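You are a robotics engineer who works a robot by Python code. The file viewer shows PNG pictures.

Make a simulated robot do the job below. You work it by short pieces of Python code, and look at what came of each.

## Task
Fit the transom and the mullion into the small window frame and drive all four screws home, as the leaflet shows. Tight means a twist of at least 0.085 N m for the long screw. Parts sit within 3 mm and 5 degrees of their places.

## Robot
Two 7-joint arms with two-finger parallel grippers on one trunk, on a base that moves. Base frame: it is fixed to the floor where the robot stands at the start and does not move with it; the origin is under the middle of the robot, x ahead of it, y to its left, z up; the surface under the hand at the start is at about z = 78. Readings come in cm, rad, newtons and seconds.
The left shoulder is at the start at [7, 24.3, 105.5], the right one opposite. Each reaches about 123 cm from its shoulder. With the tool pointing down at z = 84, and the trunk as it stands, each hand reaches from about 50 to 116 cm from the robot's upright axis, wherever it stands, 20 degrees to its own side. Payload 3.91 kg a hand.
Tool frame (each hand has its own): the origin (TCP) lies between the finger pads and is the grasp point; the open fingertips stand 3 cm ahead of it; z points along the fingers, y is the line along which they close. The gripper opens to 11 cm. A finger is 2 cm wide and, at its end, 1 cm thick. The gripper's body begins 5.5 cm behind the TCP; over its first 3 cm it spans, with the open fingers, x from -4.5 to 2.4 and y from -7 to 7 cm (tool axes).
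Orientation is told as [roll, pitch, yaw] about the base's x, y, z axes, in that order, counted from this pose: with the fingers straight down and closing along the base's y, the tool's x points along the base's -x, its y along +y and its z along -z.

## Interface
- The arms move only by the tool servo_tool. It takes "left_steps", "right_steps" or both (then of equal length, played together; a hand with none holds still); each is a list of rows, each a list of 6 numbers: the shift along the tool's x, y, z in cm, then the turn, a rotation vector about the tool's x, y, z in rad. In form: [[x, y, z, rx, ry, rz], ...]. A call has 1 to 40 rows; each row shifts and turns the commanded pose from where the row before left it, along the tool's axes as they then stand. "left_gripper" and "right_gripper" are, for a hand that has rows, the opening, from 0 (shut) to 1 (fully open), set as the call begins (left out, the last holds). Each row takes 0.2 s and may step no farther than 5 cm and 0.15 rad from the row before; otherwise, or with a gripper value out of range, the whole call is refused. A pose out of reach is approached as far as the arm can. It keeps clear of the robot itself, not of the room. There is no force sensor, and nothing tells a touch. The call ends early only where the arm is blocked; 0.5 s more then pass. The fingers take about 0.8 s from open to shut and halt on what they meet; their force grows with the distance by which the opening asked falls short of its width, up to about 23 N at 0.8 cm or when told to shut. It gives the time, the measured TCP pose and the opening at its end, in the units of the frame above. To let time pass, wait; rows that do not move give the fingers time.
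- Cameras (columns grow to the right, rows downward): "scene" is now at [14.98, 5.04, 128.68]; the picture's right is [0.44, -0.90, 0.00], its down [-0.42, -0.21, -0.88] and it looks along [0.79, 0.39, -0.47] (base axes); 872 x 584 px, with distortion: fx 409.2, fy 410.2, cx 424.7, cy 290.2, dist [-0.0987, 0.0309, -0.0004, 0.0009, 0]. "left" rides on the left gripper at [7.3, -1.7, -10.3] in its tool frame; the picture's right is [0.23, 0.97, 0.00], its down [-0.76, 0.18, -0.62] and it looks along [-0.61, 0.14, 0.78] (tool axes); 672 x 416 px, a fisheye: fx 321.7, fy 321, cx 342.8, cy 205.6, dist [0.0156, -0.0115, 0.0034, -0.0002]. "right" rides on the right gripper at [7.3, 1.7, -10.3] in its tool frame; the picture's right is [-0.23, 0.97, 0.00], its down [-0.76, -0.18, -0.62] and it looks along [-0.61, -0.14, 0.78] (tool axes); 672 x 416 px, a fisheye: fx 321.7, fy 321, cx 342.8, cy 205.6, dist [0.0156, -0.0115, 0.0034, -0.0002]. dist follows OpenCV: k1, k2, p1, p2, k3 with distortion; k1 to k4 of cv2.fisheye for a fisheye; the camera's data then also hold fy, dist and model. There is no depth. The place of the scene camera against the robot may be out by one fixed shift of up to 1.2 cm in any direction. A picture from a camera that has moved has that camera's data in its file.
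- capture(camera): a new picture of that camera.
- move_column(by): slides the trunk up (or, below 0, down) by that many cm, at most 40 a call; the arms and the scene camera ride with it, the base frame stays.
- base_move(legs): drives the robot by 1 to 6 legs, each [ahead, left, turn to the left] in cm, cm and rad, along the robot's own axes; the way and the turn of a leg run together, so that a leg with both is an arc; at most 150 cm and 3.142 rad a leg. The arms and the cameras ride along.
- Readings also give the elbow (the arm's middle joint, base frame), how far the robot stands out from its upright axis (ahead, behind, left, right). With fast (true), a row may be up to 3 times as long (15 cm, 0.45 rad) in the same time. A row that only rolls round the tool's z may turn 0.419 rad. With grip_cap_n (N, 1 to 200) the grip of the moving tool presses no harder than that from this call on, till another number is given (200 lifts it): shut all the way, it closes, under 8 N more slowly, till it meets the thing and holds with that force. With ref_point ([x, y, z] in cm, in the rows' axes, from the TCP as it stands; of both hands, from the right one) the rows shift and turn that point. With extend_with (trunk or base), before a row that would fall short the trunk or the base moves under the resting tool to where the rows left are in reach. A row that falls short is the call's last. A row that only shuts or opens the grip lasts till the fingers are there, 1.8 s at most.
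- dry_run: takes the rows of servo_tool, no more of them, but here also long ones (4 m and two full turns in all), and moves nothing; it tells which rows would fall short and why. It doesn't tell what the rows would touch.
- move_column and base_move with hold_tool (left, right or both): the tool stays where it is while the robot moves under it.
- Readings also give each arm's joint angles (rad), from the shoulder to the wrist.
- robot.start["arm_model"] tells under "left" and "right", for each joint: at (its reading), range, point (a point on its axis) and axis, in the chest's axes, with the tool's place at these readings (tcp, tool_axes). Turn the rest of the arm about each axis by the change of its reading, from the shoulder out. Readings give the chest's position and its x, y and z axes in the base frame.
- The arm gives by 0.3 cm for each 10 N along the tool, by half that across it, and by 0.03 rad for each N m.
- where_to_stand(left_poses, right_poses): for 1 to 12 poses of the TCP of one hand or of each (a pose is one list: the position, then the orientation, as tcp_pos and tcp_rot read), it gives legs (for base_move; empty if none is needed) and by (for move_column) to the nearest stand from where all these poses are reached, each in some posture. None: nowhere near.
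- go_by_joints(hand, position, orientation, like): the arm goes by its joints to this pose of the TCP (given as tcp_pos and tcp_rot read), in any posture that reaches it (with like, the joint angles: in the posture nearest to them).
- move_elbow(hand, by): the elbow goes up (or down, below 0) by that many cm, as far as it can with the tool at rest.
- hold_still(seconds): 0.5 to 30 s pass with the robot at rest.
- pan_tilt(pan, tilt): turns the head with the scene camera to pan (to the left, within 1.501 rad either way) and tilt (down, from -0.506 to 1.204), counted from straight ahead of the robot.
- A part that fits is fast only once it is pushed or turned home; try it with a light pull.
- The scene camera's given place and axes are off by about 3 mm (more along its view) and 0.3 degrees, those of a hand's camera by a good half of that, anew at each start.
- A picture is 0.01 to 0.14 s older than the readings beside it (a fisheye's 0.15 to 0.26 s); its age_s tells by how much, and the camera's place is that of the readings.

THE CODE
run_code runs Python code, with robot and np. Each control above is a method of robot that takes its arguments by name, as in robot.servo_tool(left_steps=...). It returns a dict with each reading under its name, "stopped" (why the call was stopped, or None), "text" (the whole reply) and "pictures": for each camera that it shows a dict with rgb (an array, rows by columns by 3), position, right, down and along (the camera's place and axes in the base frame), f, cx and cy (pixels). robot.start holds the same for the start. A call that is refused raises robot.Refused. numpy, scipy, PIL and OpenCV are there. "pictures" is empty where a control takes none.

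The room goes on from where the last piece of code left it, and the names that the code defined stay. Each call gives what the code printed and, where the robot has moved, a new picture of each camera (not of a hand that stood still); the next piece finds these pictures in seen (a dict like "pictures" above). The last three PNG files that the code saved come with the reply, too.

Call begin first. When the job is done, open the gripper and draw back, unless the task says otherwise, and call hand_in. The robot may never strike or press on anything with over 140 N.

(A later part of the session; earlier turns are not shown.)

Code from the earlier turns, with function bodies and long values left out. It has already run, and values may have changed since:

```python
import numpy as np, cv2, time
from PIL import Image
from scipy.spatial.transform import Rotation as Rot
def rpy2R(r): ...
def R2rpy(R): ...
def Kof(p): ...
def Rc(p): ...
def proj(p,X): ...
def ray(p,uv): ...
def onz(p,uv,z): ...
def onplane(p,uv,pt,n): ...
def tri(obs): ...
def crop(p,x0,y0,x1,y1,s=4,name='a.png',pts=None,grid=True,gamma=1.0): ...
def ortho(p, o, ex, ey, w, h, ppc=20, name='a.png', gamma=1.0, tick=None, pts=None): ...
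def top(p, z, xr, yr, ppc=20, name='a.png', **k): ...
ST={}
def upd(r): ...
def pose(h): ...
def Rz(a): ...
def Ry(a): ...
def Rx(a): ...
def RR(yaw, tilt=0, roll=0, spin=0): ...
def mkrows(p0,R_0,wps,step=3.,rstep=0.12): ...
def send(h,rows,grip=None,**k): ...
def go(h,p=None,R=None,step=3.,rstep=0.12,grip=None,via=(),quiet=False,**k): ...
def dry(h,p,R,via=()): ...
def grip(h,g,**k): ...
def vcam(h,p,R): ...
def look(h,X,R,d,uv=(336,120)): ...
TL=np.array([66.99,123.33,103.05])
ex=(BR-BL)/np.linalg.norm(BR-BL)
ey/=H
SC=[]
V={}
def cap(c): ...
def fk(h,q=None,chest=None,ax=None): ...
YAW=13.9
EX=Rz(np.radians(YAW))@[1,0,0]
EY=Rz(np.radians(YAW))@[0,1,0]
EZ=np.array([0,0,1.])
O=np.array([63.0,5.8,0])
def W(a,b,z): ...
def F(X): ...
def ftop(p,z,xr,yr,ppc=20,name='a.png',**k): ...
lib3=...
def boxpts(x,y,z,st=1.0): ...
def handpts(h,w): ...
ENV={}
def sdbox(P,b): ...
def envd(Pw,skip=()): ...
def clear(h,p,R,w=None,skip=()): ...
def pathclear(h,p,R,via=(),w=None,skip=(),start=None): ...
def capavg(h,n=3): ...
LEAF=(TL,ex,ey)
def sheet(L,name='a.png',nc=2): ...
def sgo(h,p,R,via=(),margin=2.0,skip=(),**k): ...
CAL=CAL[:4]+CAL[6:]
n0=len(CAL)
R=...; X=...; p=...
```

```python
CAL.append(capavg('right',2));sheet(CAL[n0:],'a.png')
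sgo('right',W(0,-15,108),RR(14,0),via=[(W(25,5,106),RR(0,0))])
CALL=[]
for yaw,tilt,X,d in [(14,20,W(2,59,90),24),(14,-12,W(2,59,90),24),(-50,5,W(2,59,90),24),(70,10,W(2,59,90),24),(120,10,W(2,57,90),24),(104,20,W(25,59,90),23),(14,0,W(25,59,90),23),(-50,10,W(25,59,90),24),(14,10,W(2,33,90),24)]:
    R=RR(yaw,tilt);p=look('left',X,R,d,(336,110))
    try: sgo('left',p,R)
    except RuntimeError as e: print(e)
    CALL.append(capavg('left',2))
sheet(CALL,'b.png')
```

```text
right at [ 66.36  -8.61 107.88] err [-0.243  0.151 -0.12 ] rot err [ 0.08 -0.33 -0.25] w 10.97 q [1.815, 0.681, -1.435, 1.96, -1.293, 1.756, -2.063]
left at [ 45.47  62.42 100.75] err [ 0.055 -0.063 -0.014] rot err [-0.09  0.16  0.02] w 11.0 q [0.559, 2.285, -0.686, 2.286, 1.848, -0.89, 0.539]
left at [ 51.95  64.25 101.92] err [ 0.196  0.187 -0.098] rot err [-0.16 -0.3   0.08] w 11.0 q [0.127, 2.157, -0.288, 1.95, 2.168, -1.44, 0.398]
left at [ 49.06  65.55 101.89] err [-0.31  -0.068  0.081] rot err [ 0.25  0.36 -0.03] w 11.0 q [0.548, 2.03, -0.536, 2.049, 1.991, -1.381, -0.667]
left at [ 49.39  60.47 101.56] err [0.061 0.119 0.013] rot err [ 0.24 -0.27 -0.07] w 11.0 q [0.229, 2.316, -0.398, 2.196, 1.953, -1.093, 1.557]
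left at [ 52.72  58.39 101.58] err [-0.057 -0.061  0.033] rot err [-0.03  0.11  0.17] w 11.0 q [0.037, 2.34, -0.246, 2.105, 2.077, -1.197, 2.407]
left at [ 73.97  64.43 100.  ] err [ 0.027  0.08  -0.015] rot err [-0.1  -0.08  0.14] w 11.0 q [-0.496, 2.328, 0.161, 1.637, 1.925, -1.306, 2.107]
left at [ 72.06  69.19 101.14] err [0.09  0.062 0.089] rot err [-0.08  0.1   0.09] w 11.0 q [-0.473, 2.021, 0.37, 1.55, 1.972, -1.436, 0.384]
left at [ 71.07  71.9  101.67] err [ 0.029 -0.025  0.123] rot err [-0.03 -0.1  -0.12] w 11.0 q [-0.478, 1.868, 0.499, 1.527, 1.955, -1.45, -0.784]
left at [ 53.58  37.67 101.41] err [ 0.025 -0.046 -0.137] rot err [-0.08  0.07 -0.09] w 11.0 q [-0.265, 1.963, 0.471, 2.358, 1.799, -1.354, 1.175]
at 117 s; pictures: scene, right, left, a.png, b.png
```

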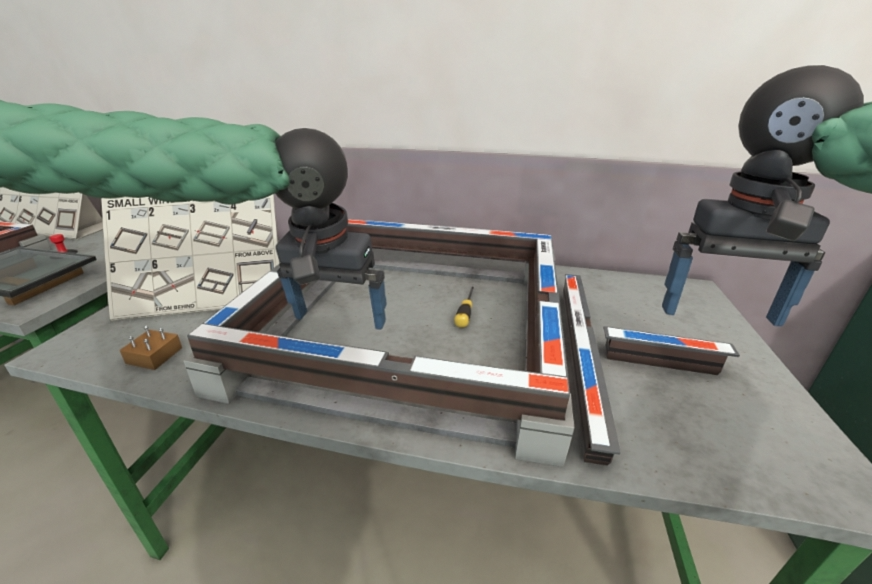

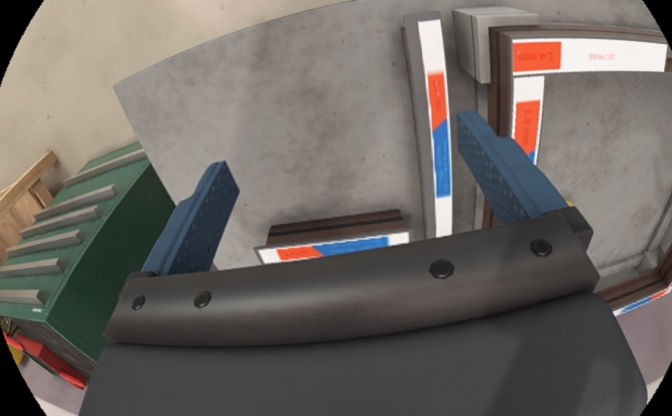

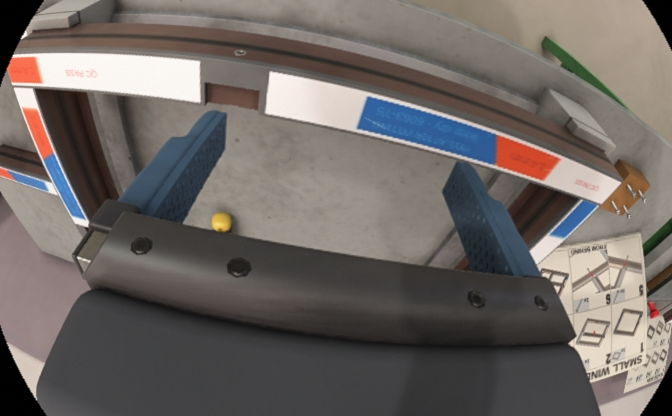

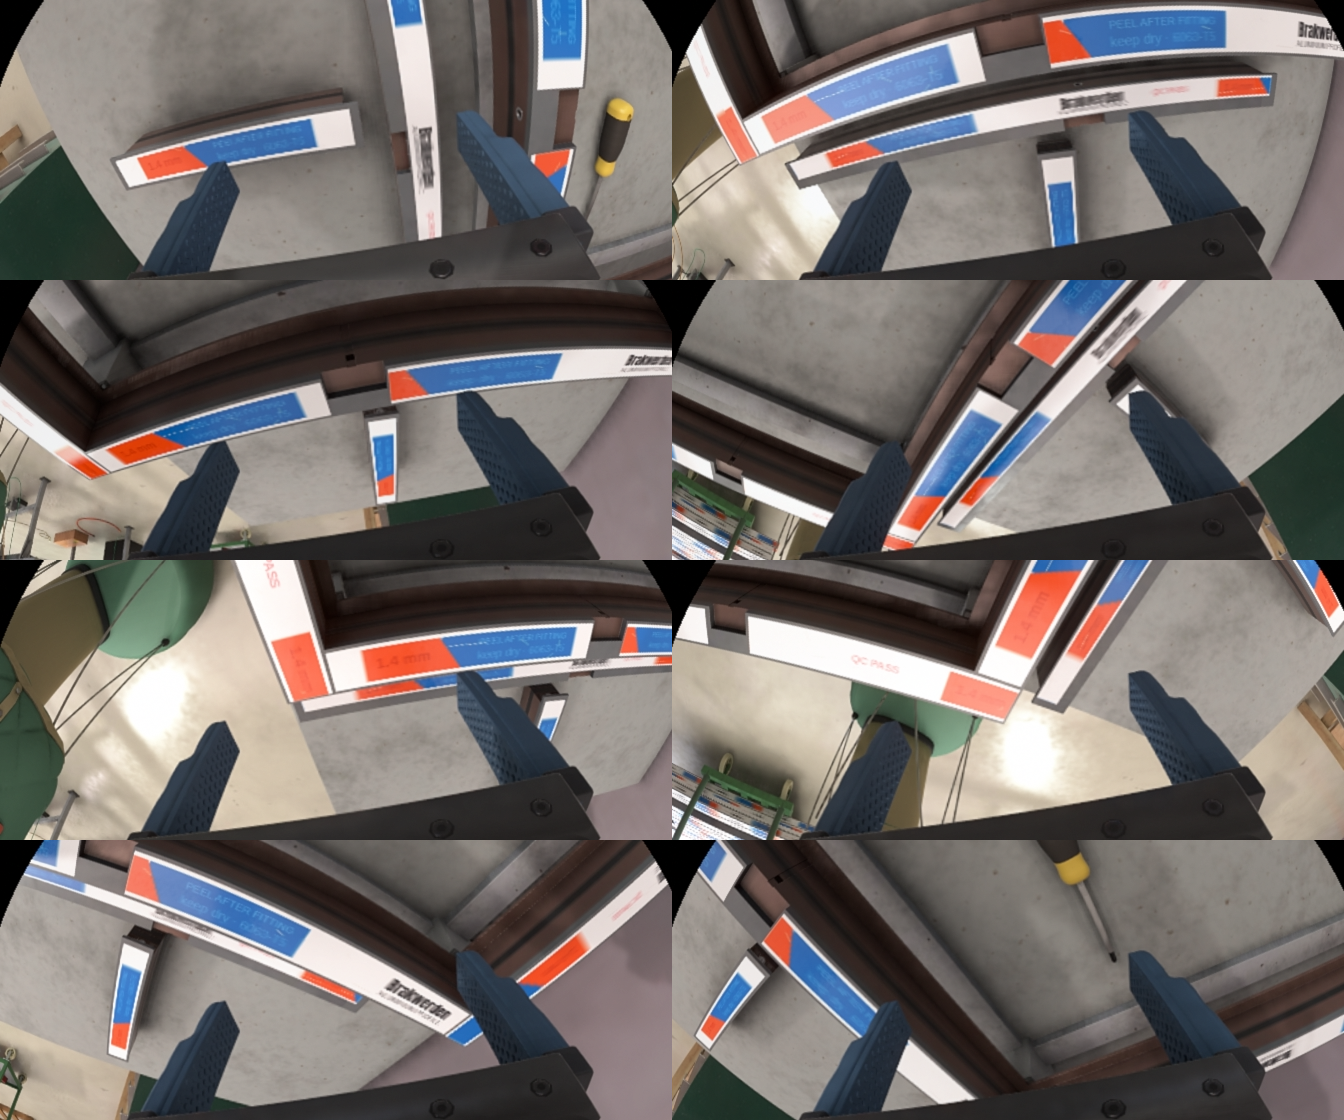

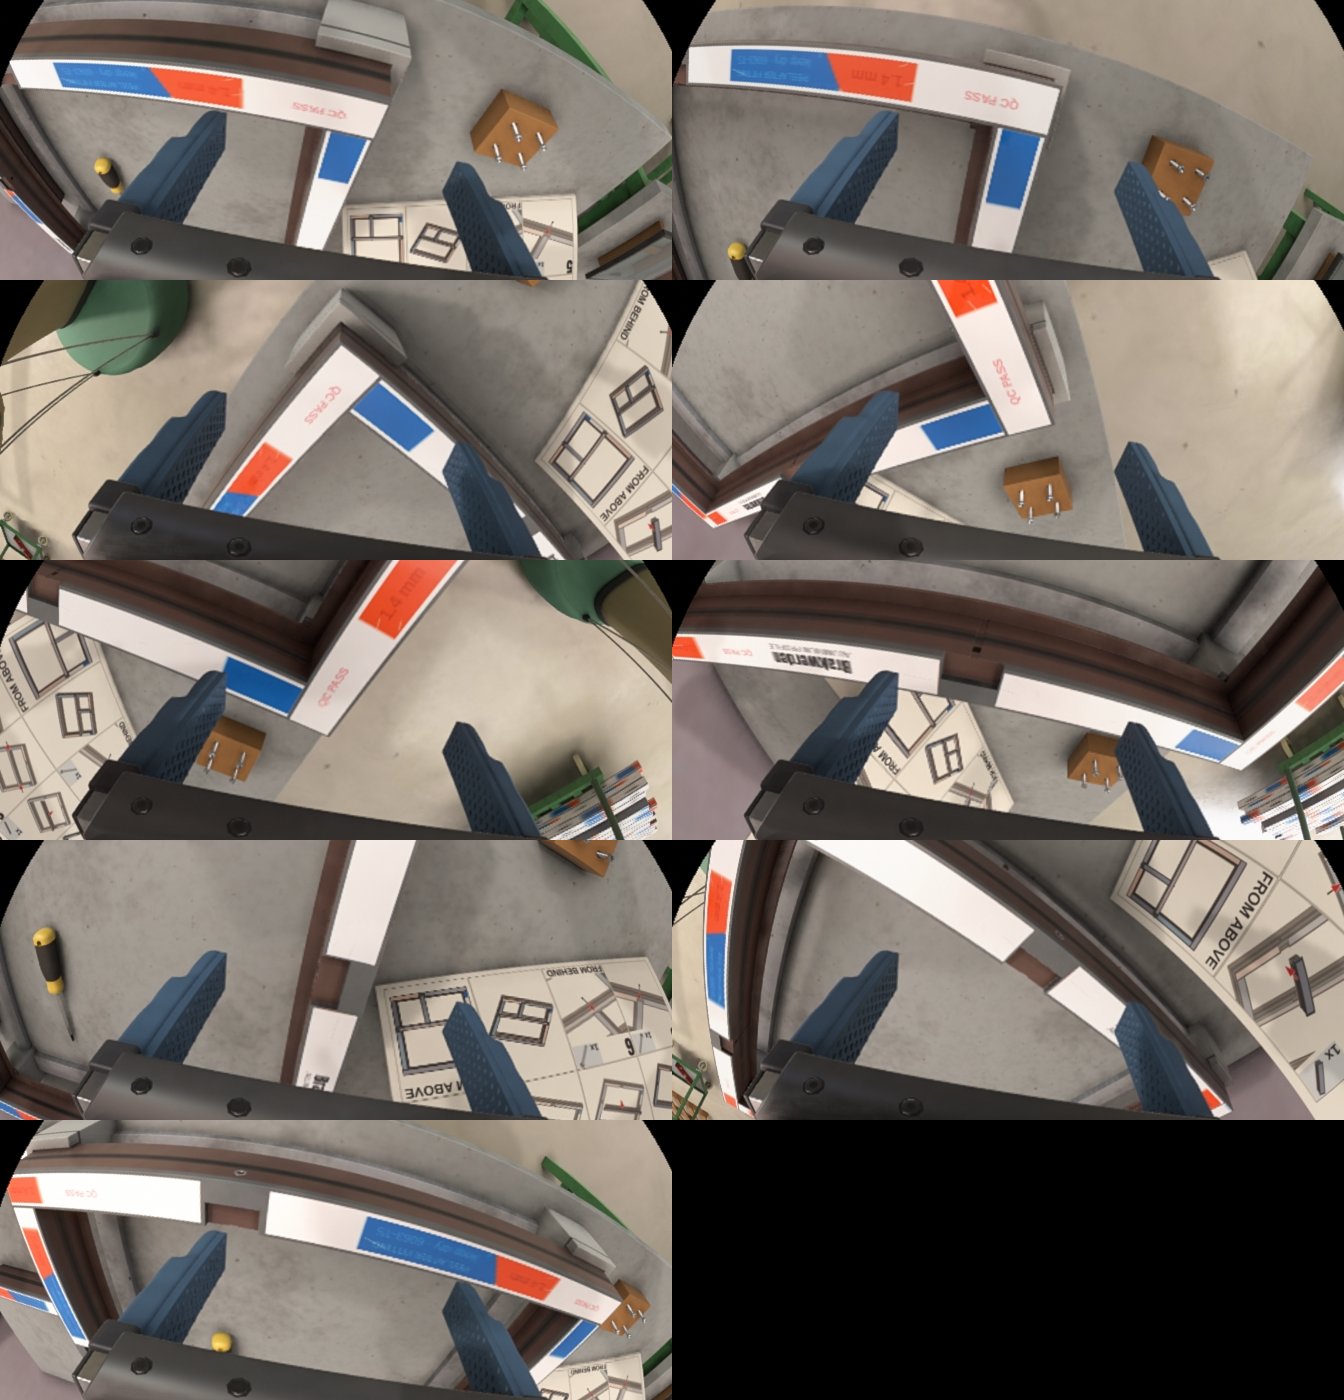

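```python
sgo('left',W(0,70,108),RR(14,0),via=[(W(0,45,108),RR(14,0))])
a=ftop(CAL[1],90.4,(-3,20),(-3,30),30,None)
b=ftop(CAL[4],90.4,(14,42),(-3,8),30,None)
Image.fromarray(a).save('a.png')
c=ftop(CALL[6],90.4,(14,42),(54,65),30,None)
d=ftop(CAL[11],90.4,(26,54),(-3,8),30,None)
Image.fromarray(np.hstack([c,b,d])).save('b.png')
ftop(CALL[1],90.4,(-3,14),(25,65),30,'c.png')
```

```text
left at [ 46.01  73.85 108.21] err [-0.174  0.1    0.21 ] rot err [ 0.26 -0.11  0.04] w 11.0 q [0.682, 2.039, -0.574, 1.911, 1.955, -1.59, 0.312]
at 122 s; pictures: scene, left, a.png, b.png, c.png
```

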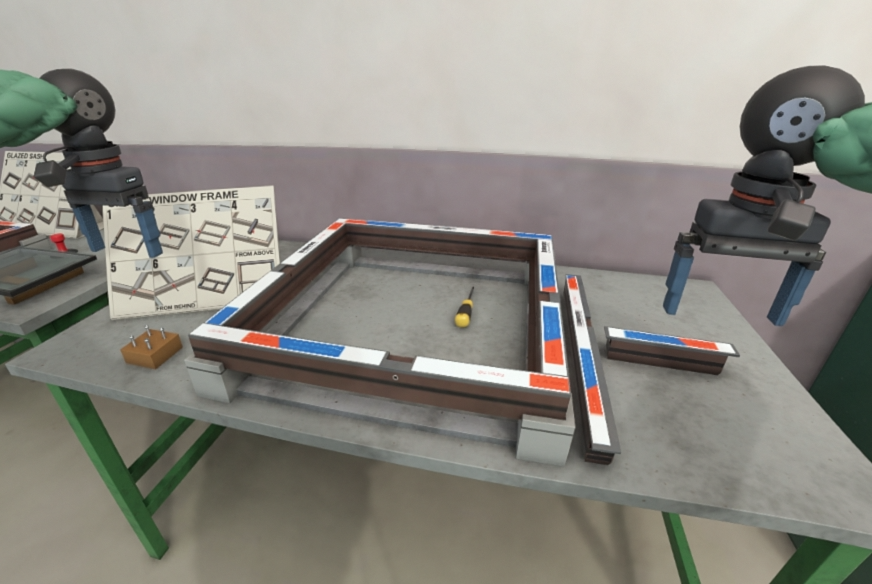

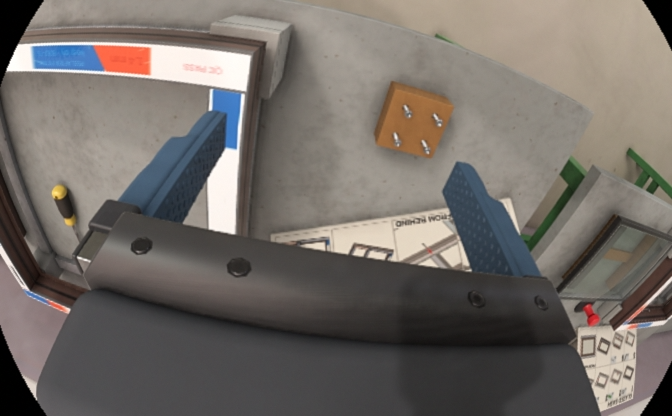

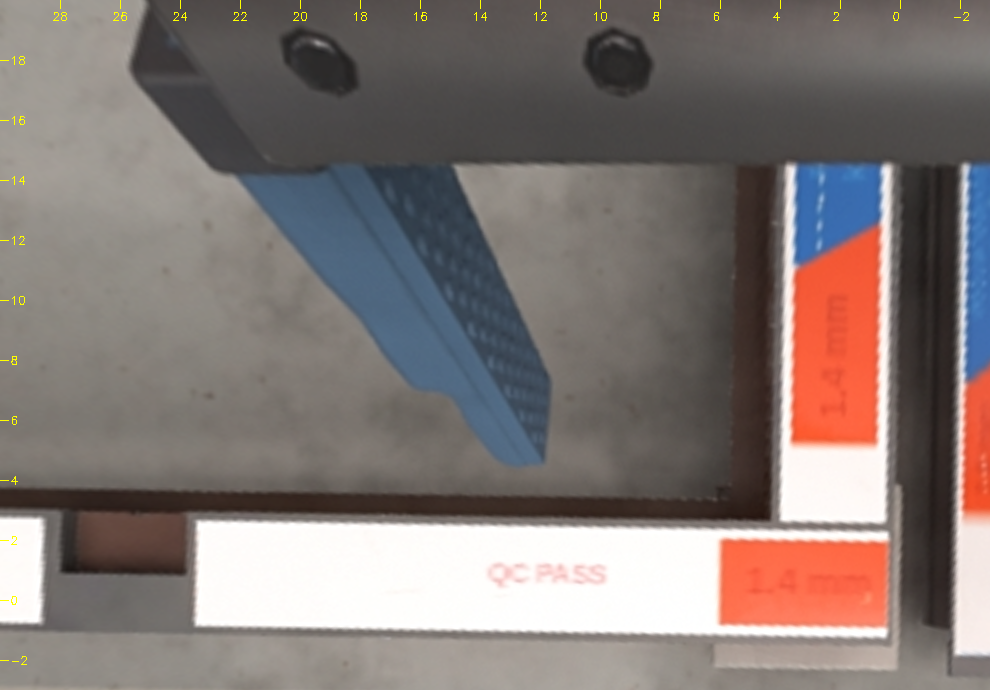

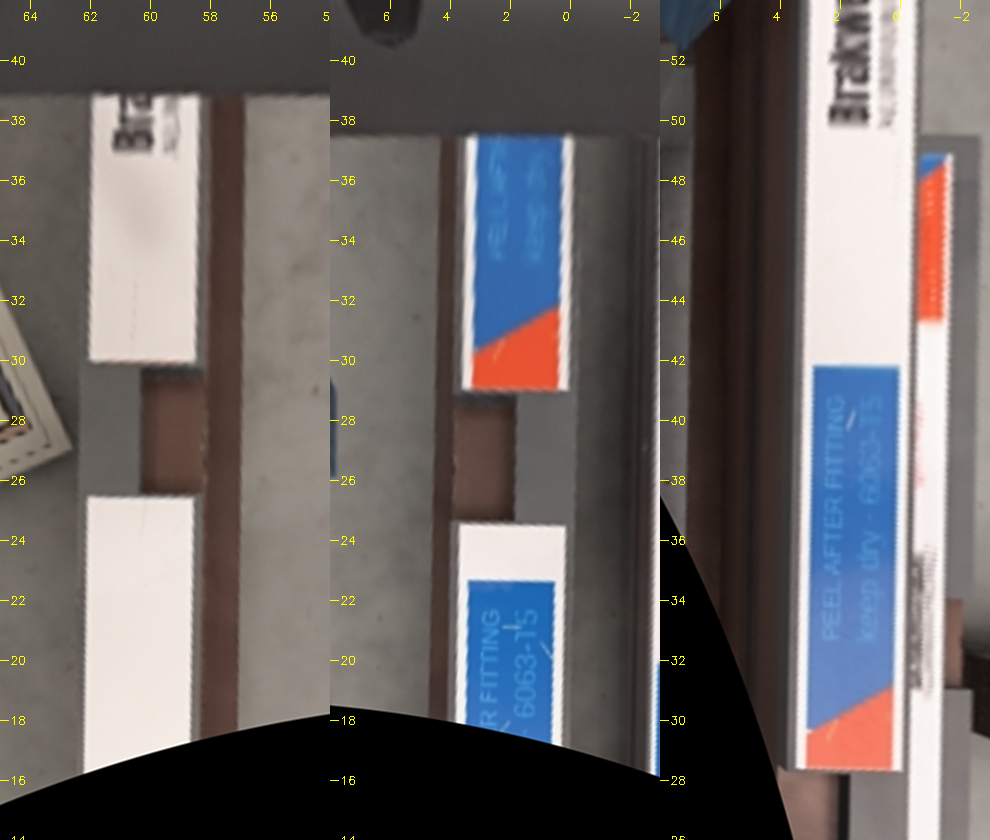

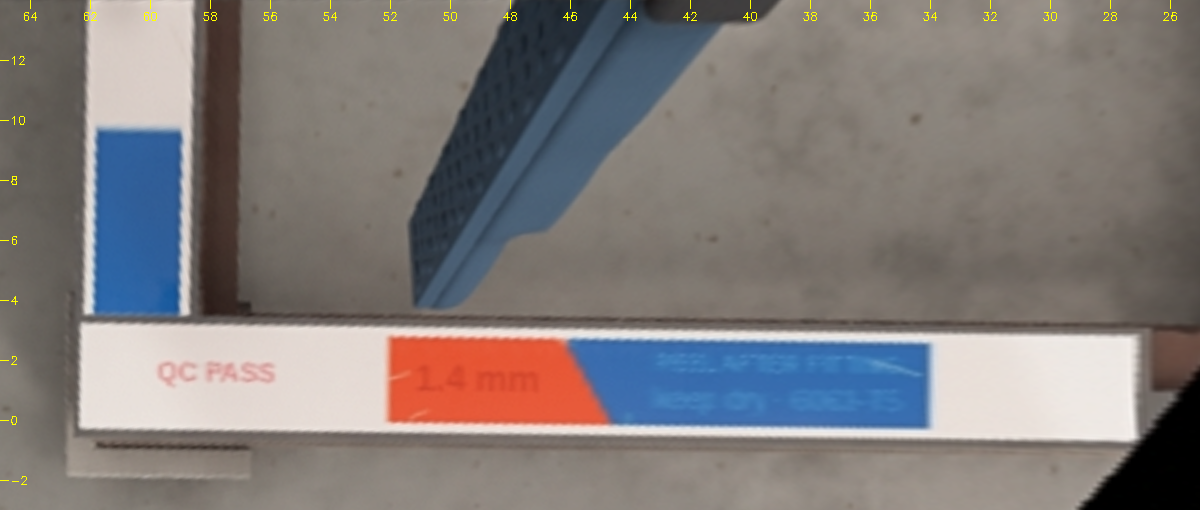

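```python
lib4=r'''
from scipy.optimize import least_squares
from scipy.ndimage import map_coordinates, gaussian_filter1d
def rays(p,uv):
    uv=np.atleast_2d(np.array(uv,float))
    if p['model']!='fisheye':
        u=cv2.undistortPointsIter(uv.reshape(-1,1,2),Kof(p),np.array(p['dist'],float),None,None,(3,50,1e-9)).reshape(-1,2)
        v=np.c_[u,np.ones(len(u))];return v/np.linalg.norm(v,axis=1)[:,None]
    d=p['dist'];x=(uv[:,0]-p['cx'])/p['f'];y=(uv[:,1]-p['cy'])/p['fy'];td=np.hypot(x,y);th=td.copy()
    for i in range(12): th=td/(1+d[0]*th**2+d[1]*th**4+d[2]*th**6+d[3]*th**8)
    k=np.sin(th)/np.maximum(td,1e-9);return np.c_[x*k,y*k,np.cos(th)]
def corr(P,m):
    # m: shift and turn in the camera's own axes
    Q=dict(P);M=Rc(P);Q['position']=np.array(P['position'])+M.T@m[:3];M=Rot.from_rotvec(m[3:6]).as_matrix().T@M
    Q['right'],Q['down'],Q['along']=M;return Q
def handmask(h,w):
    P=vcam(h,np.zeros(3),np.eye(3));m=np.zeros((416,672),np.uint8)
    for s_ in(1,-1):
        for b in (boxpts((-1.1,1.1),(w/2-.1,w/2+1.2),(0,3.2),.5),boxpts((-1.2,1.2),(w/2-.1,w/2+1.8),(-5.5,0.6),.5)):
            cv2.fillConvexPoly(m,cv2.convexHull(proj(P,b*[1,s_,1]).astype(np.int32)),1)
    poly=[(0,285),(120,268),(300,252),(450,230),(570,203),(672,200),(672,416),(0,416)] if h=='right' else [(0,200),(110,197),(220,228),(380,256),(560,274),(672,285),(672,416),(0,416)]
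    cv2.fillPoly(m,[np.array(poly,np.int32)],1)
    yy,xx=np.mgrid[:416,:672];m[np.hypot(xx-342.8,yy-205.6)>335]=1;m[:2]=1;m[:,:2]=1;m[:,-2:]=1
    return cv2.dilate(m,np.ones((5,5),np.uint8))
# name: axis of the normal (0: x, 1: y), offset, ranges along, side of the white
NR=[(7,22),(28.5,34),(53,61.3)];RJ=[(4.8,6.1),(24.6,25.6),(44.2,49)];LJ=[(11,25.5),(31,37)]
EDG=dict(n_out=[0,0.25,NR,1],n_in=[0,3.75,NR,-1],n1=[1,5.7,[(1.1,2.9)],1],n2=[1,22.5,[(.8,3.2)],-1],n3=[1,27.7,[(.8,3.2)],1],n4=[1,34.6,[(1.1,2.9)],-1],n5=[1,52,[(1.1,2.9)],1],n6=[1,62,[(.8,3.2)],-1],
 r_out=[1,0.25,RJ,1],r_in=[1,3.75,RJ,-1],r1=[0,6.6,[(1.1,2.9)],-1],r2=[0,24.1,[(1.1,2.9)],1],r3=[0,26,[(.8,3.2)],-1],r5=[0,43.5,[(1.1,2.9)],1],
 l_in=[1,58.5,LJ,1],l_out=[1,62,LJ,-1],l1=[0,10.3,[(59.3,61.1)],1],l2=[0,26,[(59,61.4)],-1],l3=[0,30.4,[(59,61.4)],1])
def frameax(fr):
    return np.array([fr[0],fr[1],fr[3]]),Rz(fr[2])
def findedges(P,fr,win=0.6,edges=None,mask=None):
    o,A=frameax(fr);edges=EDG if edges is None else edges
    g=P['rgb'].astype(np.float32)@np.array([.3,.59,.11],np.float32)
    if mask is None: mask=handmask(P['h'],P.get('w',11)) if P['model']=='fisheye' else np.zeros(g.shape,np.uint8)
    out=[];t=np.arange(-win,win+1e-6,0.02)
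    for n,(ax,c,rs,sg) in edges.items():
        for a,b in rs:
            for v in np.linspace(a,b,max(3,int((b-a)/1.2)+1)):
                L=np.zeros((len(t),3));L[:,ax]=c+t;L[:,1-ax]=v
                X=L@A.T+o
                if ((X[0]-P['position'])@Rc(P)[2])<1: continue
                uv=proj(P,X)
                if uv.min()<2 or uv[:,0].max()>g.shape[1]-3 or uv[:,1].max()>g.shape[0]-3 or mask[uv[:,1].astype(int),uv[:,0].astype(int)].any(): continue
                L2=L[len(t)//2].copy();L2[1-ax]+=.2;d=proj(P,L2@A.T+o)[0]-uv[len(t)//2];d/=np.linalg.norm(d);nn=np.array([-d[1],d[0]])
                sc=abs((uv[-1]-uv[0])@nn)/(t[-1]-t[0])
                if sc<3: continue
                pr=np.mean([map_coordinates(g,[uv[:,1]+k*d[1],uv[:,0]+k*d[0]],order=1) for k in(-2,-1,0,1,2)],0)
                gr=gaussian_filter1d(pr,0.6/sc/0.02,order=1)*sg/0.02/sc
                i=int(np.argmax(gr))
                if i<2 or i>len(t)-3 or gr[i]<18: continue
                iw=int(np.clip(i+sg*int(2.2/sc/0.02),0,len(t)-1))
                if pr[iw]<165: continue
                k=max(2,int(1.2/sc/0.02));lo=max(0,i-k);hi=min(len(t),i+k+1);wv=np.maximum(gr[lo:hi]-0.5*gr[i],0);ii=(wv*np.arange(lo,hi)).sum()/wv.sum()
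                u=np.array([np.interp(ii,np.arange(len(t)),uv[:,j]) for j in(0,1)])
                out.append((n,ax,sg,sc,u))
    return out
def packobs(P,ob): return dict(n=[q[0] for q in ob],ax=np.array([q[1] for q in ob]),sg=np.array([q[2] for q in ob]),sc=np.array([q[3] for q in ob]),r=rays(P,[q[4] for q in ob]))
def edgeres(P,pk,fr,offs,bias):
    o,A=frameax(fr);r=pk['r']@Rc(P);c=np.array(P['position'])
    X=(c+r*((o[2]-c[2])/r[:,2])[:,None]-o)@A
    return (X[np.arange(len(X)),pk['ax']]-offs)*pk['sc']+pk['sg']*bias
'''
open('lib4.py','w').write(lib4);exec(lib4)
for q in CAL:q['h']='right'
extra=[dict(V[i],h='right') for i in(0,1,2,3)]
VIEWS=CAL+extra+CALL
o0=W(-1.5,0.2,90.1);FR=np.array([o0[0],o0[1],np.radians(13.1),90.1])
MNT={'left':np.zeros(6),'right':np.zeros(6)}
PV=np.zeros((len(VIEWS),7))
free=[n for n in EDG if n not in('n_out','r_out')]
def runBA(win):
    global FR,PV
    PK=[]
    for P,pv in zip(VIEWS,PV):
        Q=corr(corr(P,MNT[P['h']]),pv);ob=findedges(Q,FR,win);PK.append(packobs(Q,ob) if len(ob) else None)
    def unpack(x):
        fr=x[:4];m={'left':x[4:10],'right':x[10:16]};e={n:EDG[n][1] for n in EDG};e.update(zip(free,x[16:16+len(free)]));return fr,m,e,x[16+len(free):].reshape(-1,7)
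    sg=np.array([.035]*3+[.0012]*3+[.4])
    def f(x,parts=False):
        fr,m,e,pv=unpack(x);rs=[]
        for P,pk,v in zip(VIEWS,PK,pv):
            if pk is None: rs.append(np.zeros(0));continue
            r=edgeres(corr(corr(P,m[P['h']]),v),pk,fr,np.array([e[n] for n in pk['n']]),v[6]);rs.append(r)
        if parts: return rs
        r=np.concatenate(rs)/0.3;r=np.sign(r)*np.sqrt(4*np.log1p(r*r/4))
        return np.r_[r,(pv/sg).ravel(),x[4:16]/np.tile([.3]*3+[.005]*3,2)]
    x0=np.r_[FR,MNT['left'],MNT['right'],[EDG[n][1] for n in free],PV.ravel()]
    sol=least_squares(f,x0,x_scale='jac',max_nfev=12)
    FR,m,e,PV=unpack(sol.x);MNT.update(m)
    for n in e:EDG[n][1]=e[n]
    rs=f(sol.x,True);print('n',[len(r) for r in rs],'med',np.array([np.median(abs(r)) if len(r) else 0 for r in rs]).round(2))
    print(FR,np.degrees(FR[2]),{k:np.r_[v[:3],np.degrees(v[3:])] for k,v in MNT.items()});print({n:round(float(e[n]),2) for n in e})
    return sol
t=time.time()
for win in(0.9,0.5,0.3): sol=runBA(win)
print(time.time()-t);print(np.c_[PV[:,:3],np.degrees(PV[:,3:6]),PV[:,6]])
print('sd',np.sqrt(np.diag(np.linalg.inv(sol.jac.T@sol.jac)))[:16])
```

```text
n [41, 40, 22, 30, 12, 4, 25, 27, 12, 31, 37, 15, 7, 25, 12, 11, 46, 45, 33, 27, 26, 44, 18, 31, 45, 57] med [0.18 0.03 0.08 0.06 0.07 0.08 0.07 0.05 0.05 0.07 0.07 0.1  0.12 0.06 0.09 0.07 0.03 0.21 0.07 0.07 0.06 0.13 0.1  0.06 0.04 0.03]
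[61.534  5.927  0.229 90.833] 13.109395368847013 {'left': array([ 0.065, -0.111,  0.092, -0.076,  0.028,  0.01 ]), 'right': array([ 0.137, -0.106,  0.296, -0.032,  0.178, -0.143])}
{'n_out': 0.25, 'n_in': 3.69, 'n1': 5.59, 'n2': 22.53, 'n3': 27.55, 'n4': 34.27, 'n5': 51.8, 'n6': 61.85, 'r_out': 0.25, 'r_in': 3.71, 'r1': 6.5, 'r2': 24.04, 'r3': 25.88, 'r5': 43.24, 'l_in': 58.31, 'l_out': 61.77, 'l1': 10.0, 'l2': 25.75, 'l3': 30.37}
n [45, 46, 23, 29, 12, 12, 31, 38, 44, 31, 41, 14, 10, 34, 12, 9, 57, 51, 36, 27, 27, 47, 58, 32, 51, 76] med [0.06 0.05 0.05 0.04 0.05 0.04 0.05 0.06 0.24 0.08 0.09 0.04 0.04 0.04 0.05 0.03 0.03 0.07 0.06 0.1  0.07 0.06 0.1  0.04 0.04 0.09]
[61.581  5.986  0.229 91.039] 13.146301935978634 {'left': array([ 0.092,  0.027,  0.095, -0.   , -0.051, -0.033]), 'right': array([ 0.143,  0.028,  0.202,  0.03 ,  0.221, -0.165])}
{'n_out': 0.25, 'n_in': 3.66, 'n1': 5.58, 'n2': 22.53, 'n3': 27.53, 'n4': 34.22, 'n5': 51.8, 'n6': 61.76, 'r_out': 0.25, 'r_in': 3.65, 'r1': 6.45, 'r2': 24.01, 'r3': 25.8, 'r5': 43.2, 'l_in': 58.25, 'l_out': 61.66, 'l1': 9.95, 'l2': 25.75, 'l3': 30.13}
n [46, 47, 23, 29, 12, 12, 35, 39, 45, 31, 41, 14, 10, 43, 12, 9, 57, 52, 36, 27, 27, 47, 59, 31, 51, 77] med [0.06 0.05 0.05 0.04 0.04 0.05 0.06 0.07 0.08 0.07 0.1  0.05 0.03 0.05 0.05 0.03 0.03 0.07 0.06 0.08 0.07 0.06 0.13 0.04 0.04 0.08]
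[61.576  5.983  0.229 91.043] 13.147012087128436 {'left': array([ 0.098,  0.021,  0.091, -0.02 , -0.063, -0.038]), 'right': array([ 0.147,  0.03 ,  0.198,  0.028,  0.216, -0.169])}
{'n_out': 0.25, 'n_in': 3.67, 'n1': 5.58, 'n2': 22.54, 'n3': 27.53, 'n4': 34.22, 'n5': 51.8, 'n6': 61.77, 'r_out': 0.25, 'r_in': 3.66, 'r1': 6.46, 'r2': 24.01, 'r3': 25.82, 'r5': 43.2, 'l_in': 58.25, 'l_out': 61.66, 'l1': 9.95, 'l2': 25.76, 'l3': 30.14}
41.55267667770386
[[ 0.014 -0.045 -0.001  0.037  0.027 -0.03   0.081]
 [-0.103  0.025 -0.087  0.046 -0.04   0.036  0.07 ]
 [-0.036 -0.046  0.012  0.062 -0.062  0.004  0.146]
 [-0.005  0.024  0.002 -0.04  -0.006  0.008  0.127]
 [ 0.033  0.057  0.017 -0.08   0.042  0.015  0.   ]
 [-0.042 -0.042  0.014  0.034 -0.054 -0.058  0.027]
 [ 0.01   0.013  0.037 -0.03  -0.051  0.016  0.065]
 [-0.016  0.052  0.002 -0.031 -0.007 -0.007  0.029]
 [-0.045 -0.009 -0.003 -0.019 -0.006 -0.064  0.113]
 [ 0.088 -0.039 -0.003  0.035  0.12   0.049  0.104]
 [ 0.013  0.034 -0.049 -0.009 -0.069  0.012  0.053]
 [ 0.014  0.011 -0.028  0.009 -0.002 -0.016  0.079]
 [ 0.004 -0.003  0.004 -0.011  0.007  0.024  0.099]
 [ 0.074 -0.047  0.032  0.022  0.017  0.002  0.255]
 [-0.011 -0.025 -0.012  0.052 -0.011 -0.026  0.093]
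 [ 0.025  0.003 -0.007 -0.006  0.057  0.     0.084]
 [-0.013  0.037  0.073 -0.069  0.049  0.025  0.069]
 [ 0.028  0.017 -0.056 -0.001  0.087 -0.092  0.147]
 [-0.011 -0.005 -0.031  0.008 -0.068  0.053  0.135]
 [ 0.005  0.019 -0.062 -0.032  0.025 -0.009  0.049]
 [ 0.006  0.023  0.094 -0.02   0.048  0.025  0.194]
 [ 0.027  0.003  0.028 -0.016  0.059  0.034  0.105]
 [ 0.015 -0.013  0.014 -0.01  -0.038  0.054  0.068]
 [-0.127 -0.025 -0.014  0.034 -0.152 -0.092  0.044]
 [ 0.017  0.019 -0.014 -0.002 -0.003  0.023  0.072]
 [ 0.042 -0.038  0.042  0.038  0.039  0.001  0.109]]
sd [0.017 0.016 0.    0.049 0.022 0.046 0.039 0.001 0.001 0.001 0.018 0.041 0.039 0.001 0.001 0.   ]
at 122 s; pictures: none, as the robot has not moved
```

```python
def setframe(fr):
    global FR,YAW,EX,EY,O,ZT
    FR=np.array(fr,float);YAW=np.degrees(FR[2]);EX=Rz(FR[2])@[1,0,0];EY=Rz(FR[2])@[0,1,0];O=np.array([FR[0],FR[1],0]);ZT=FR[3]
A_=Rz(FR[2]);sh=A_@[-.04,-.04,0]
setframe([FR[0]+sh[0],FR[1]+sh[1],FR[2],FR[3]])
for n in EDG:EDG[n][1]+=.04
CV=[corr(corr(P,MNT[P['h']]),pv) for P,pv in zip(VIEWS,PV)]
def C(P,h=None): return corr(P,MNT[h or P['h']])
def triF(obs):
    X,e=tri(obs);print(F(X),e);return F(X)
a=ftop(CV[5],83.3,(22,36),(-38,2),32,'a.png',gamma=.7)
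a=ftop(CV[6],83.3,(-5,60),(-12,0),18,None,gamma=.7)
b=ftop(CV[3],83.3,(-5,60),(-12,0),18,None,gamma=.7)
c=ftop(CV[15],83.3,(-5,60),(-12,0),18,None,gamma=.7)
d=ftop(CV[14],83.3,(-5,60),(-12,0),18,None,gamma=.7)
e=ftop(CV[13],83.3,(-5,60),(-12,0),18,None,gamma=.7)
Image.fromarray(np.hstack([a,b,c,d,e])).save('b.png')
a=ftop(CV[5],83.3,(22,36),(-38,2),25,None,gamma=.7)
b=ftop(CV[4],83.3,(22,36),(-38,2),25,None,gamma=.7)
c=ftop(CV[14],83.3,(22,36),(-38,2),25,None,gamma=.7)
Image.fromarray(np.vstack([a,b,c])).save('a.png')
```

```text
at 122 s; pictures: b.png, a.png
```

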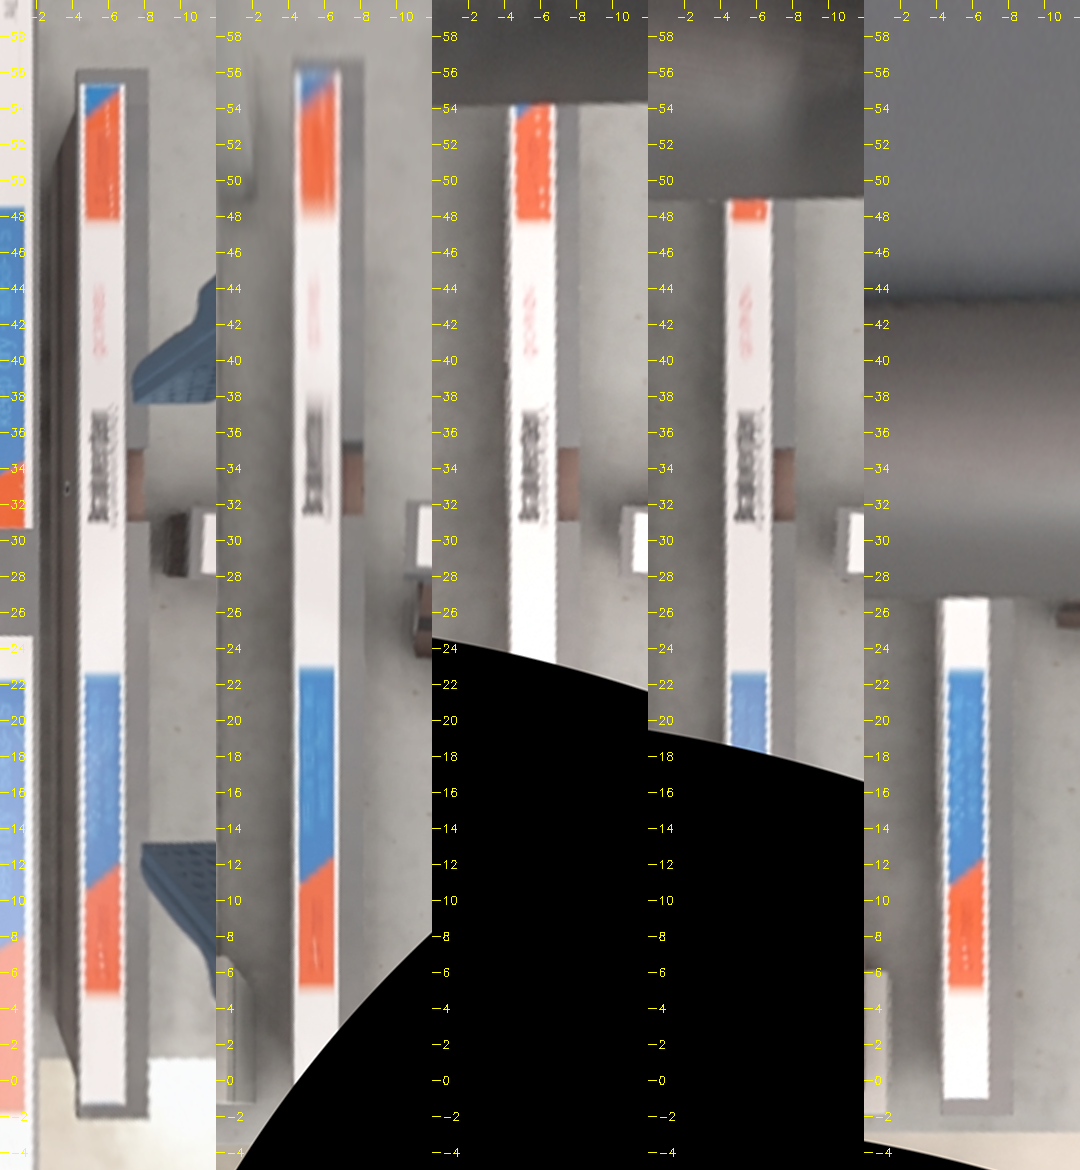

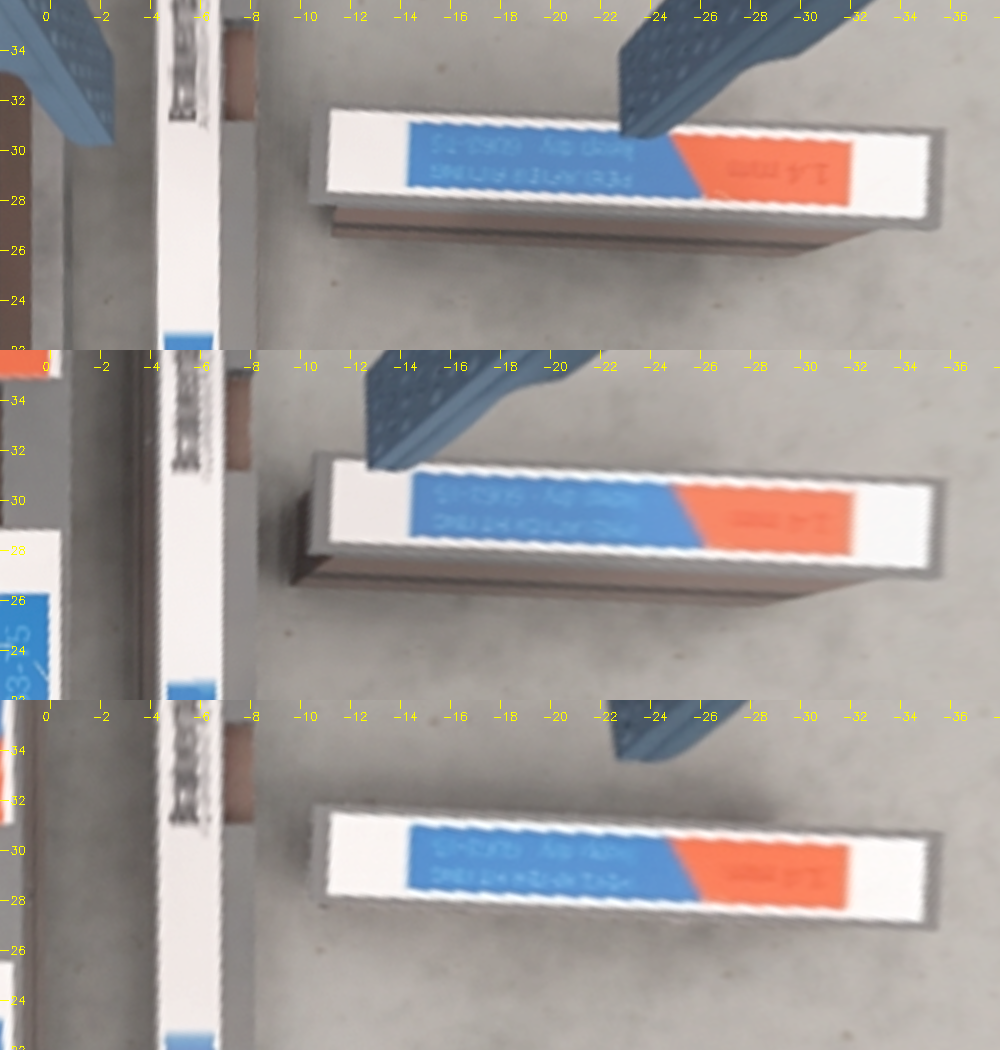

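```python
for h,pts in(('right',[(122,275),(562,212),(105,340),(600,287),(590,228),(578,208)]),('left',[(125,212),(556,280),(90,288),(577,340)])):
    P=corr(vcam(h,np.zeros(3),np.eye(3)),MNT[h])
    print(h,[onplane(P,u,(2.4,0,0),(1,0,0)).round(2) for u in pts])
ENV.clear()
ENV.update(table=(-4,85,-45,112,70,78.1),near=(0,4,0,62,85,91.05),near2=(0,5.5,0,62,85,86.5),far=(62,66.5,0,62,85,91.05),far2=(60.5,66.5,0,62,85,86.5),rj=(0,66,0,4,85,91.05),rj2=(0,66,0,5.5,85,86.5),lj=(0,66,58,62,85,91.05),lj2=(0,66,56.5,62,85,86.5),
 b1=(-1.4,6,-1.4,6,78,86),b2=(-1.4,6,56,63.4,78,86),tr=(-1.9,56.1,-8.2,-4.2,78,83.4),mu=(26.8,31.9,-35.7,-10.4,78,83.4))
print([F(x) for x in SC]);ENV['sb']=(2.5,11.5,77,86,78,84.4)
sgo('left',np.array([48,52,114.]),RR(0,0))
sgo('right',np.array([55,-20,112.]),RR(0,0))
b=ST['robot x, y, heading'];bf=F([b[0],b[1],0]);print(bf)
r=upd(robot.base_move(legs=[[0,0,FR[2]-b[2]],[-50-bf[0],30-bf[1],0]]));print(r['text'])
upd(robot.pan_tilt(pan=0,tilt=0.55))
b=ST['robot x, y, heading'];print(F([b[0],b[1],0]),np.degrees(b[2]))
```

```text
right [array([ 2.4 , -5.62, -5.63]), array([ 2.4 ,  5.49, -5.85]), array([ 2.4 , -5.01, -7.76]), array([ 2.4 ,  5.29, -7.84]), array([ 2.4 ,  5.88, -6.47]), array([ 2.4 ,  5.94, -5.84])]
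left [array([ 2.4 , -5.46, -5.68]), array([ 2.4 ,  5.61, -5.67]), array([ 2.4 , -5.19, -7.74]), array([ 2.4 ,  5.32, -7.65])]
[array([ 4.913, 78.989, 84.08 ]), array([ 4.881, 82.916, 84.073]), array([ 8.86 , 78.962, 83.997]), array([ 8.896, 82.939, 83.935])]
left at [ 48.2   51.98 114.17] err [ 0.2  -0.02  0.17] rot err [-0.06  0.34  0.  ] w 11.0 q [0.358, 1.974, 0.01, 2.147, 2.1, -1.67, 0.532]
right at [ 54.92 -20.17 112.01] err [-0.08 -0.17  0.01] rot err [ 0.23 -0.4   0.29] w 10.97 q [1.906, 0.949, -1.377, 2.203, -1.138, 1.812, -1.82]
[-61.143   8.248   0.   ]
clock: 129.1
left_tcp_pos: [41.07, 85.1, 114.15]
left_tcp_rot: [-0.004, 0.0, 0.23]
left_grip_width: 11.0
left_joint angles: [0.365, 1.969, 0.003, 2.147, 2.096, -1.67, 0.532]
left_elbow: [-8.09, 96.3, 126.52]
right_tcp_pos: [63.95, 16.39, 111.96]
right_tcp_rot: [0.003, 0.0, 0.236]
right_grip_width: 10.97
right_joint angles: [1.906, 0.949, -1.377, 2.199, -1.131, 1.815, -1.822]
right_elbow: [59.01, -32.08, 117.74]
trunk travel left (down, up): [-50.0, 44.0]
robot x, y, heading: [6.24, 23.44, 0.228]
stands out: [60.4, 27.0, 84.0, 74.4]
chest position: [6.38, 23.72, 105.48]
chest axes: [[0.9739, 0.2269, -0.0058], [-0.2269, 0.9739, -0.0013], [0.0054, 0.0026, 1.0]]
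head pan, tilt: [0.457, 0.482]
[-49.887  29.618   0.   ] 13.06343772898277
at 130 s; pictures: scene, right, left
```

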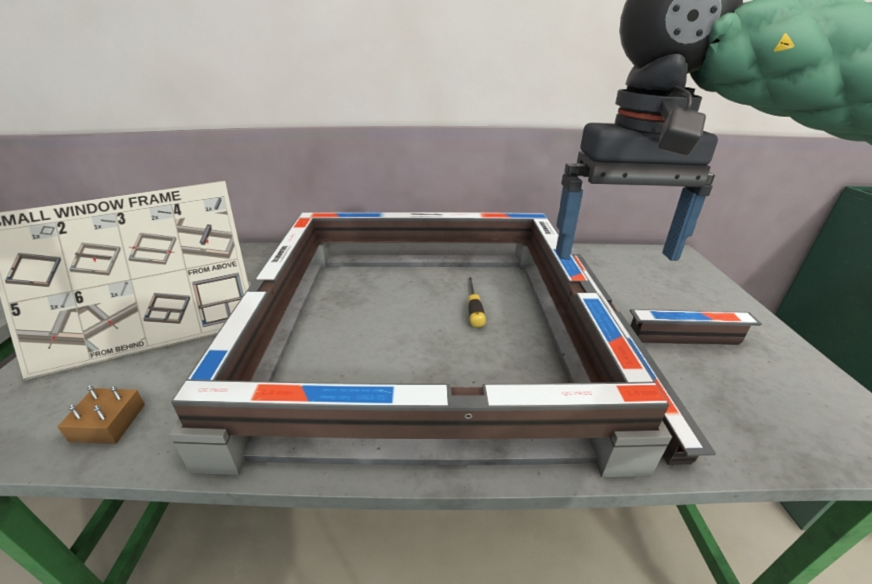

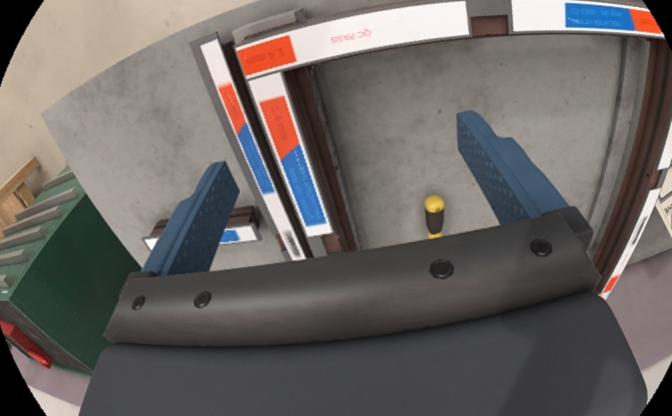

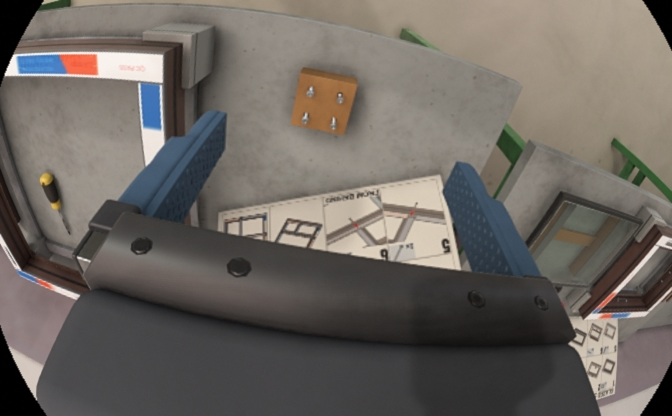

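```python
def RF(yaw=0,tilt=0,roll=0,spin=0): return RR(YAW+yaw,tilt,roll,spin)
def reg(P,wins=(0.6,0.3),sp=.05,sr=.0015,quiet=False,mask=None,edges=None):
    Q0=corr(P,MNT[P['h']]);v=np.zeros(7);edges=EDG if edges is None else edges
    for win in wins:
        Q=corr(Q0,v);ob=findedges(Q,FR,win,edges=edges,mask=mask)
        if len(ob)<6:
            if not quiet: print('reg: too few edges',len(ob))
            Q['nobs']=len(ob);return Q
        pk=packobs(Q,ob);offs=np.array([edges[n][1] for n in pk['n']])
        def f(v):
            r=edgeres(corr(Q0,v),pk,FR,offs,v[6])/0.15;r=np.sign(r)*np.sqrt(4*np.log1p(r*r/4))
            return np.r_[r,(v-np.r_[np.zeros(6),.08])/np.array([sp]*3+[sr]*3+[.1])]
        v=least_squares(f,v,x_scale=[.1]*3+[.003]*3+[.1]).x
    Q=corr(Q0,v);Q['nobs']=len(ob)
    if not quiet: print('reg n',len(ob),'med',np.median(abs(edgeres(Q,pk,FR,offs,v[6]))).round(2),'shift F',(F(Q['position'])-F(Q0['position'])).round(2),'turn',np.degrees(v[3:6]).round(2))
    return Q
def refit(views,wins=(0.8,0.3)):
    fr=FR.copy();pv=np.zeros((len(views),7));sg=np.array([.035]*3+[.0012]*3+[.15])
    for win in wins:
        PK=[]
        for P,v in zip(views,pv):
            Q=corr(C(P),v);PK.append(packobs(Q,findedges(Q,fr,win)))
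        def f(x):
            v=x[4:].reshape(-1,7)
            r=np.concatenate([edgeres(corr(C(P),u),pk,x[:4],np.array([EDG[n][1] for n in pk['n']]),u[6]) for P,pk,u in zip(views,PK,v)])/0.2
            r=np.sign(r)*np.sqrt(4*np.log1p(r*r/4));return np.r_[r,(v/sg).ravel(),(x[3]-FR[3])/0.03]
        x=least_squares(f,np.r_[fr,pv.ravel()],x_scale='jac',max_nfev=15).x;fr=x[:4];pv=x[4:].reshape(-1,7)
    print('n',[len(pk['n']) for pk in PK],'frame moved by',(F([fr[0],fr[1],fr[3]-FR[3]])).round(3),'deg',np.degrees(fr[2]-FR[2]).round(3));return fr
def view(h,X,R,d,uv=(336,110),n=2,via=(),**k):
    p=look(h,X,R,d,uv);sgo(h,p,R,via=via,**k);return capavg(h,n)
def handpts(h,w):
    sg=1 if h=='right' else -1
    parts={};f=[]
    for s_ in(1,-1):
        a=boxpts((-1,1),(w/2,w/2+1),(0.4,3),.5);b=boxpts((-1.1,1.1),(w/2,w/2+1.6),(-5.5,0.4),.8)
        f+= [a*[1,s_,1],b*[1,s_,1]]
    parts['finger']=(np.vstack(f),0)
    yb=max(5.75,w/2+1.6)
    parts['body']=(np.vstack([boxpts((-4.5,2.4),(-yb,yb),(-8.5,-5.5),1.2),boxpts((-4.5,4),(-5.75,5.75),(-13.5,-8.5),1.5)]),0)
    parts['cam']=(np.array([[8.2,1.7*sg,-11.5]]),3.3)
    parts['wrist']=(np.array([[0,0,-19.],[0,0,-15.]]),6.0)
    return parts
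A1=view('right',W(41,19,80),RF(0,-10),33)
A2=view('right',W(41,19,80),RF(-90,10),33)
A3=view('right',W(3,3,90),RF(-30,0),26)
A4=view('left',W(3,59,90),RF(0,0),26)
A5=view('left',W(27,59,90),RF(60,0),26)
fr=refit([A1,A2,A3,A4,A5])
a=ftop(C(A1),79.5,(28,58),(13,25),36,None,gamma=.7);b=ftop(C(A2),79.5,(28,58),(13,25),36,None,gamma=.7)
Image.fromarray(np.hstack([a,b])).save('a.png')
```

```text
right at [ 96.07  35.35 100.88] err [0.144 0.104 0.133] rot err [-0.12  0.   -0.01] w 10.97 q [1.721, 0.433, -1.529, 1.262, -1.344, 1.82, -2.278]
right at [97.16 41.73 98.95] err [ 0.129 -0.117 -0.254] rot err [0.16 0.21 0.1 ] w 10.97 q [1.787, 0.311, -1.688, 1.23, -1.47, 1.723, -0.672]
right at [ 62.16  10.8  103.88] err [-0.031 -0.27   0.104] rot err [ 0.    0.   -0.39] w 10.97 q [1.869, 1.105, -1.475, 2.339, -1.225, 1.731, -1.346]
left at [ 48.94  63.72 103.73] err [ 0.035  0.016 -0.108] rot err [ 0.06  0.01 -0.03] w 11.0 q [-0.222, 2.29, 0.415, 2.351, 2.169, -1.171, 0.895]
left at [ 73.68  67.46 103.7 ] err [ 0.014 -0.03  -0.138] rot err [-0.11  0.03  0.02] w 11.0 q [-0.747, 2.405, 0.782, 1.805, 2.107, -1.304, 1.808]
n [12, 3, 26, 42, 58] frame moved by [-0.052 -0.013  0.056] deg 0.022
at 152 s; pictures: scene, right, left, a.png
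```

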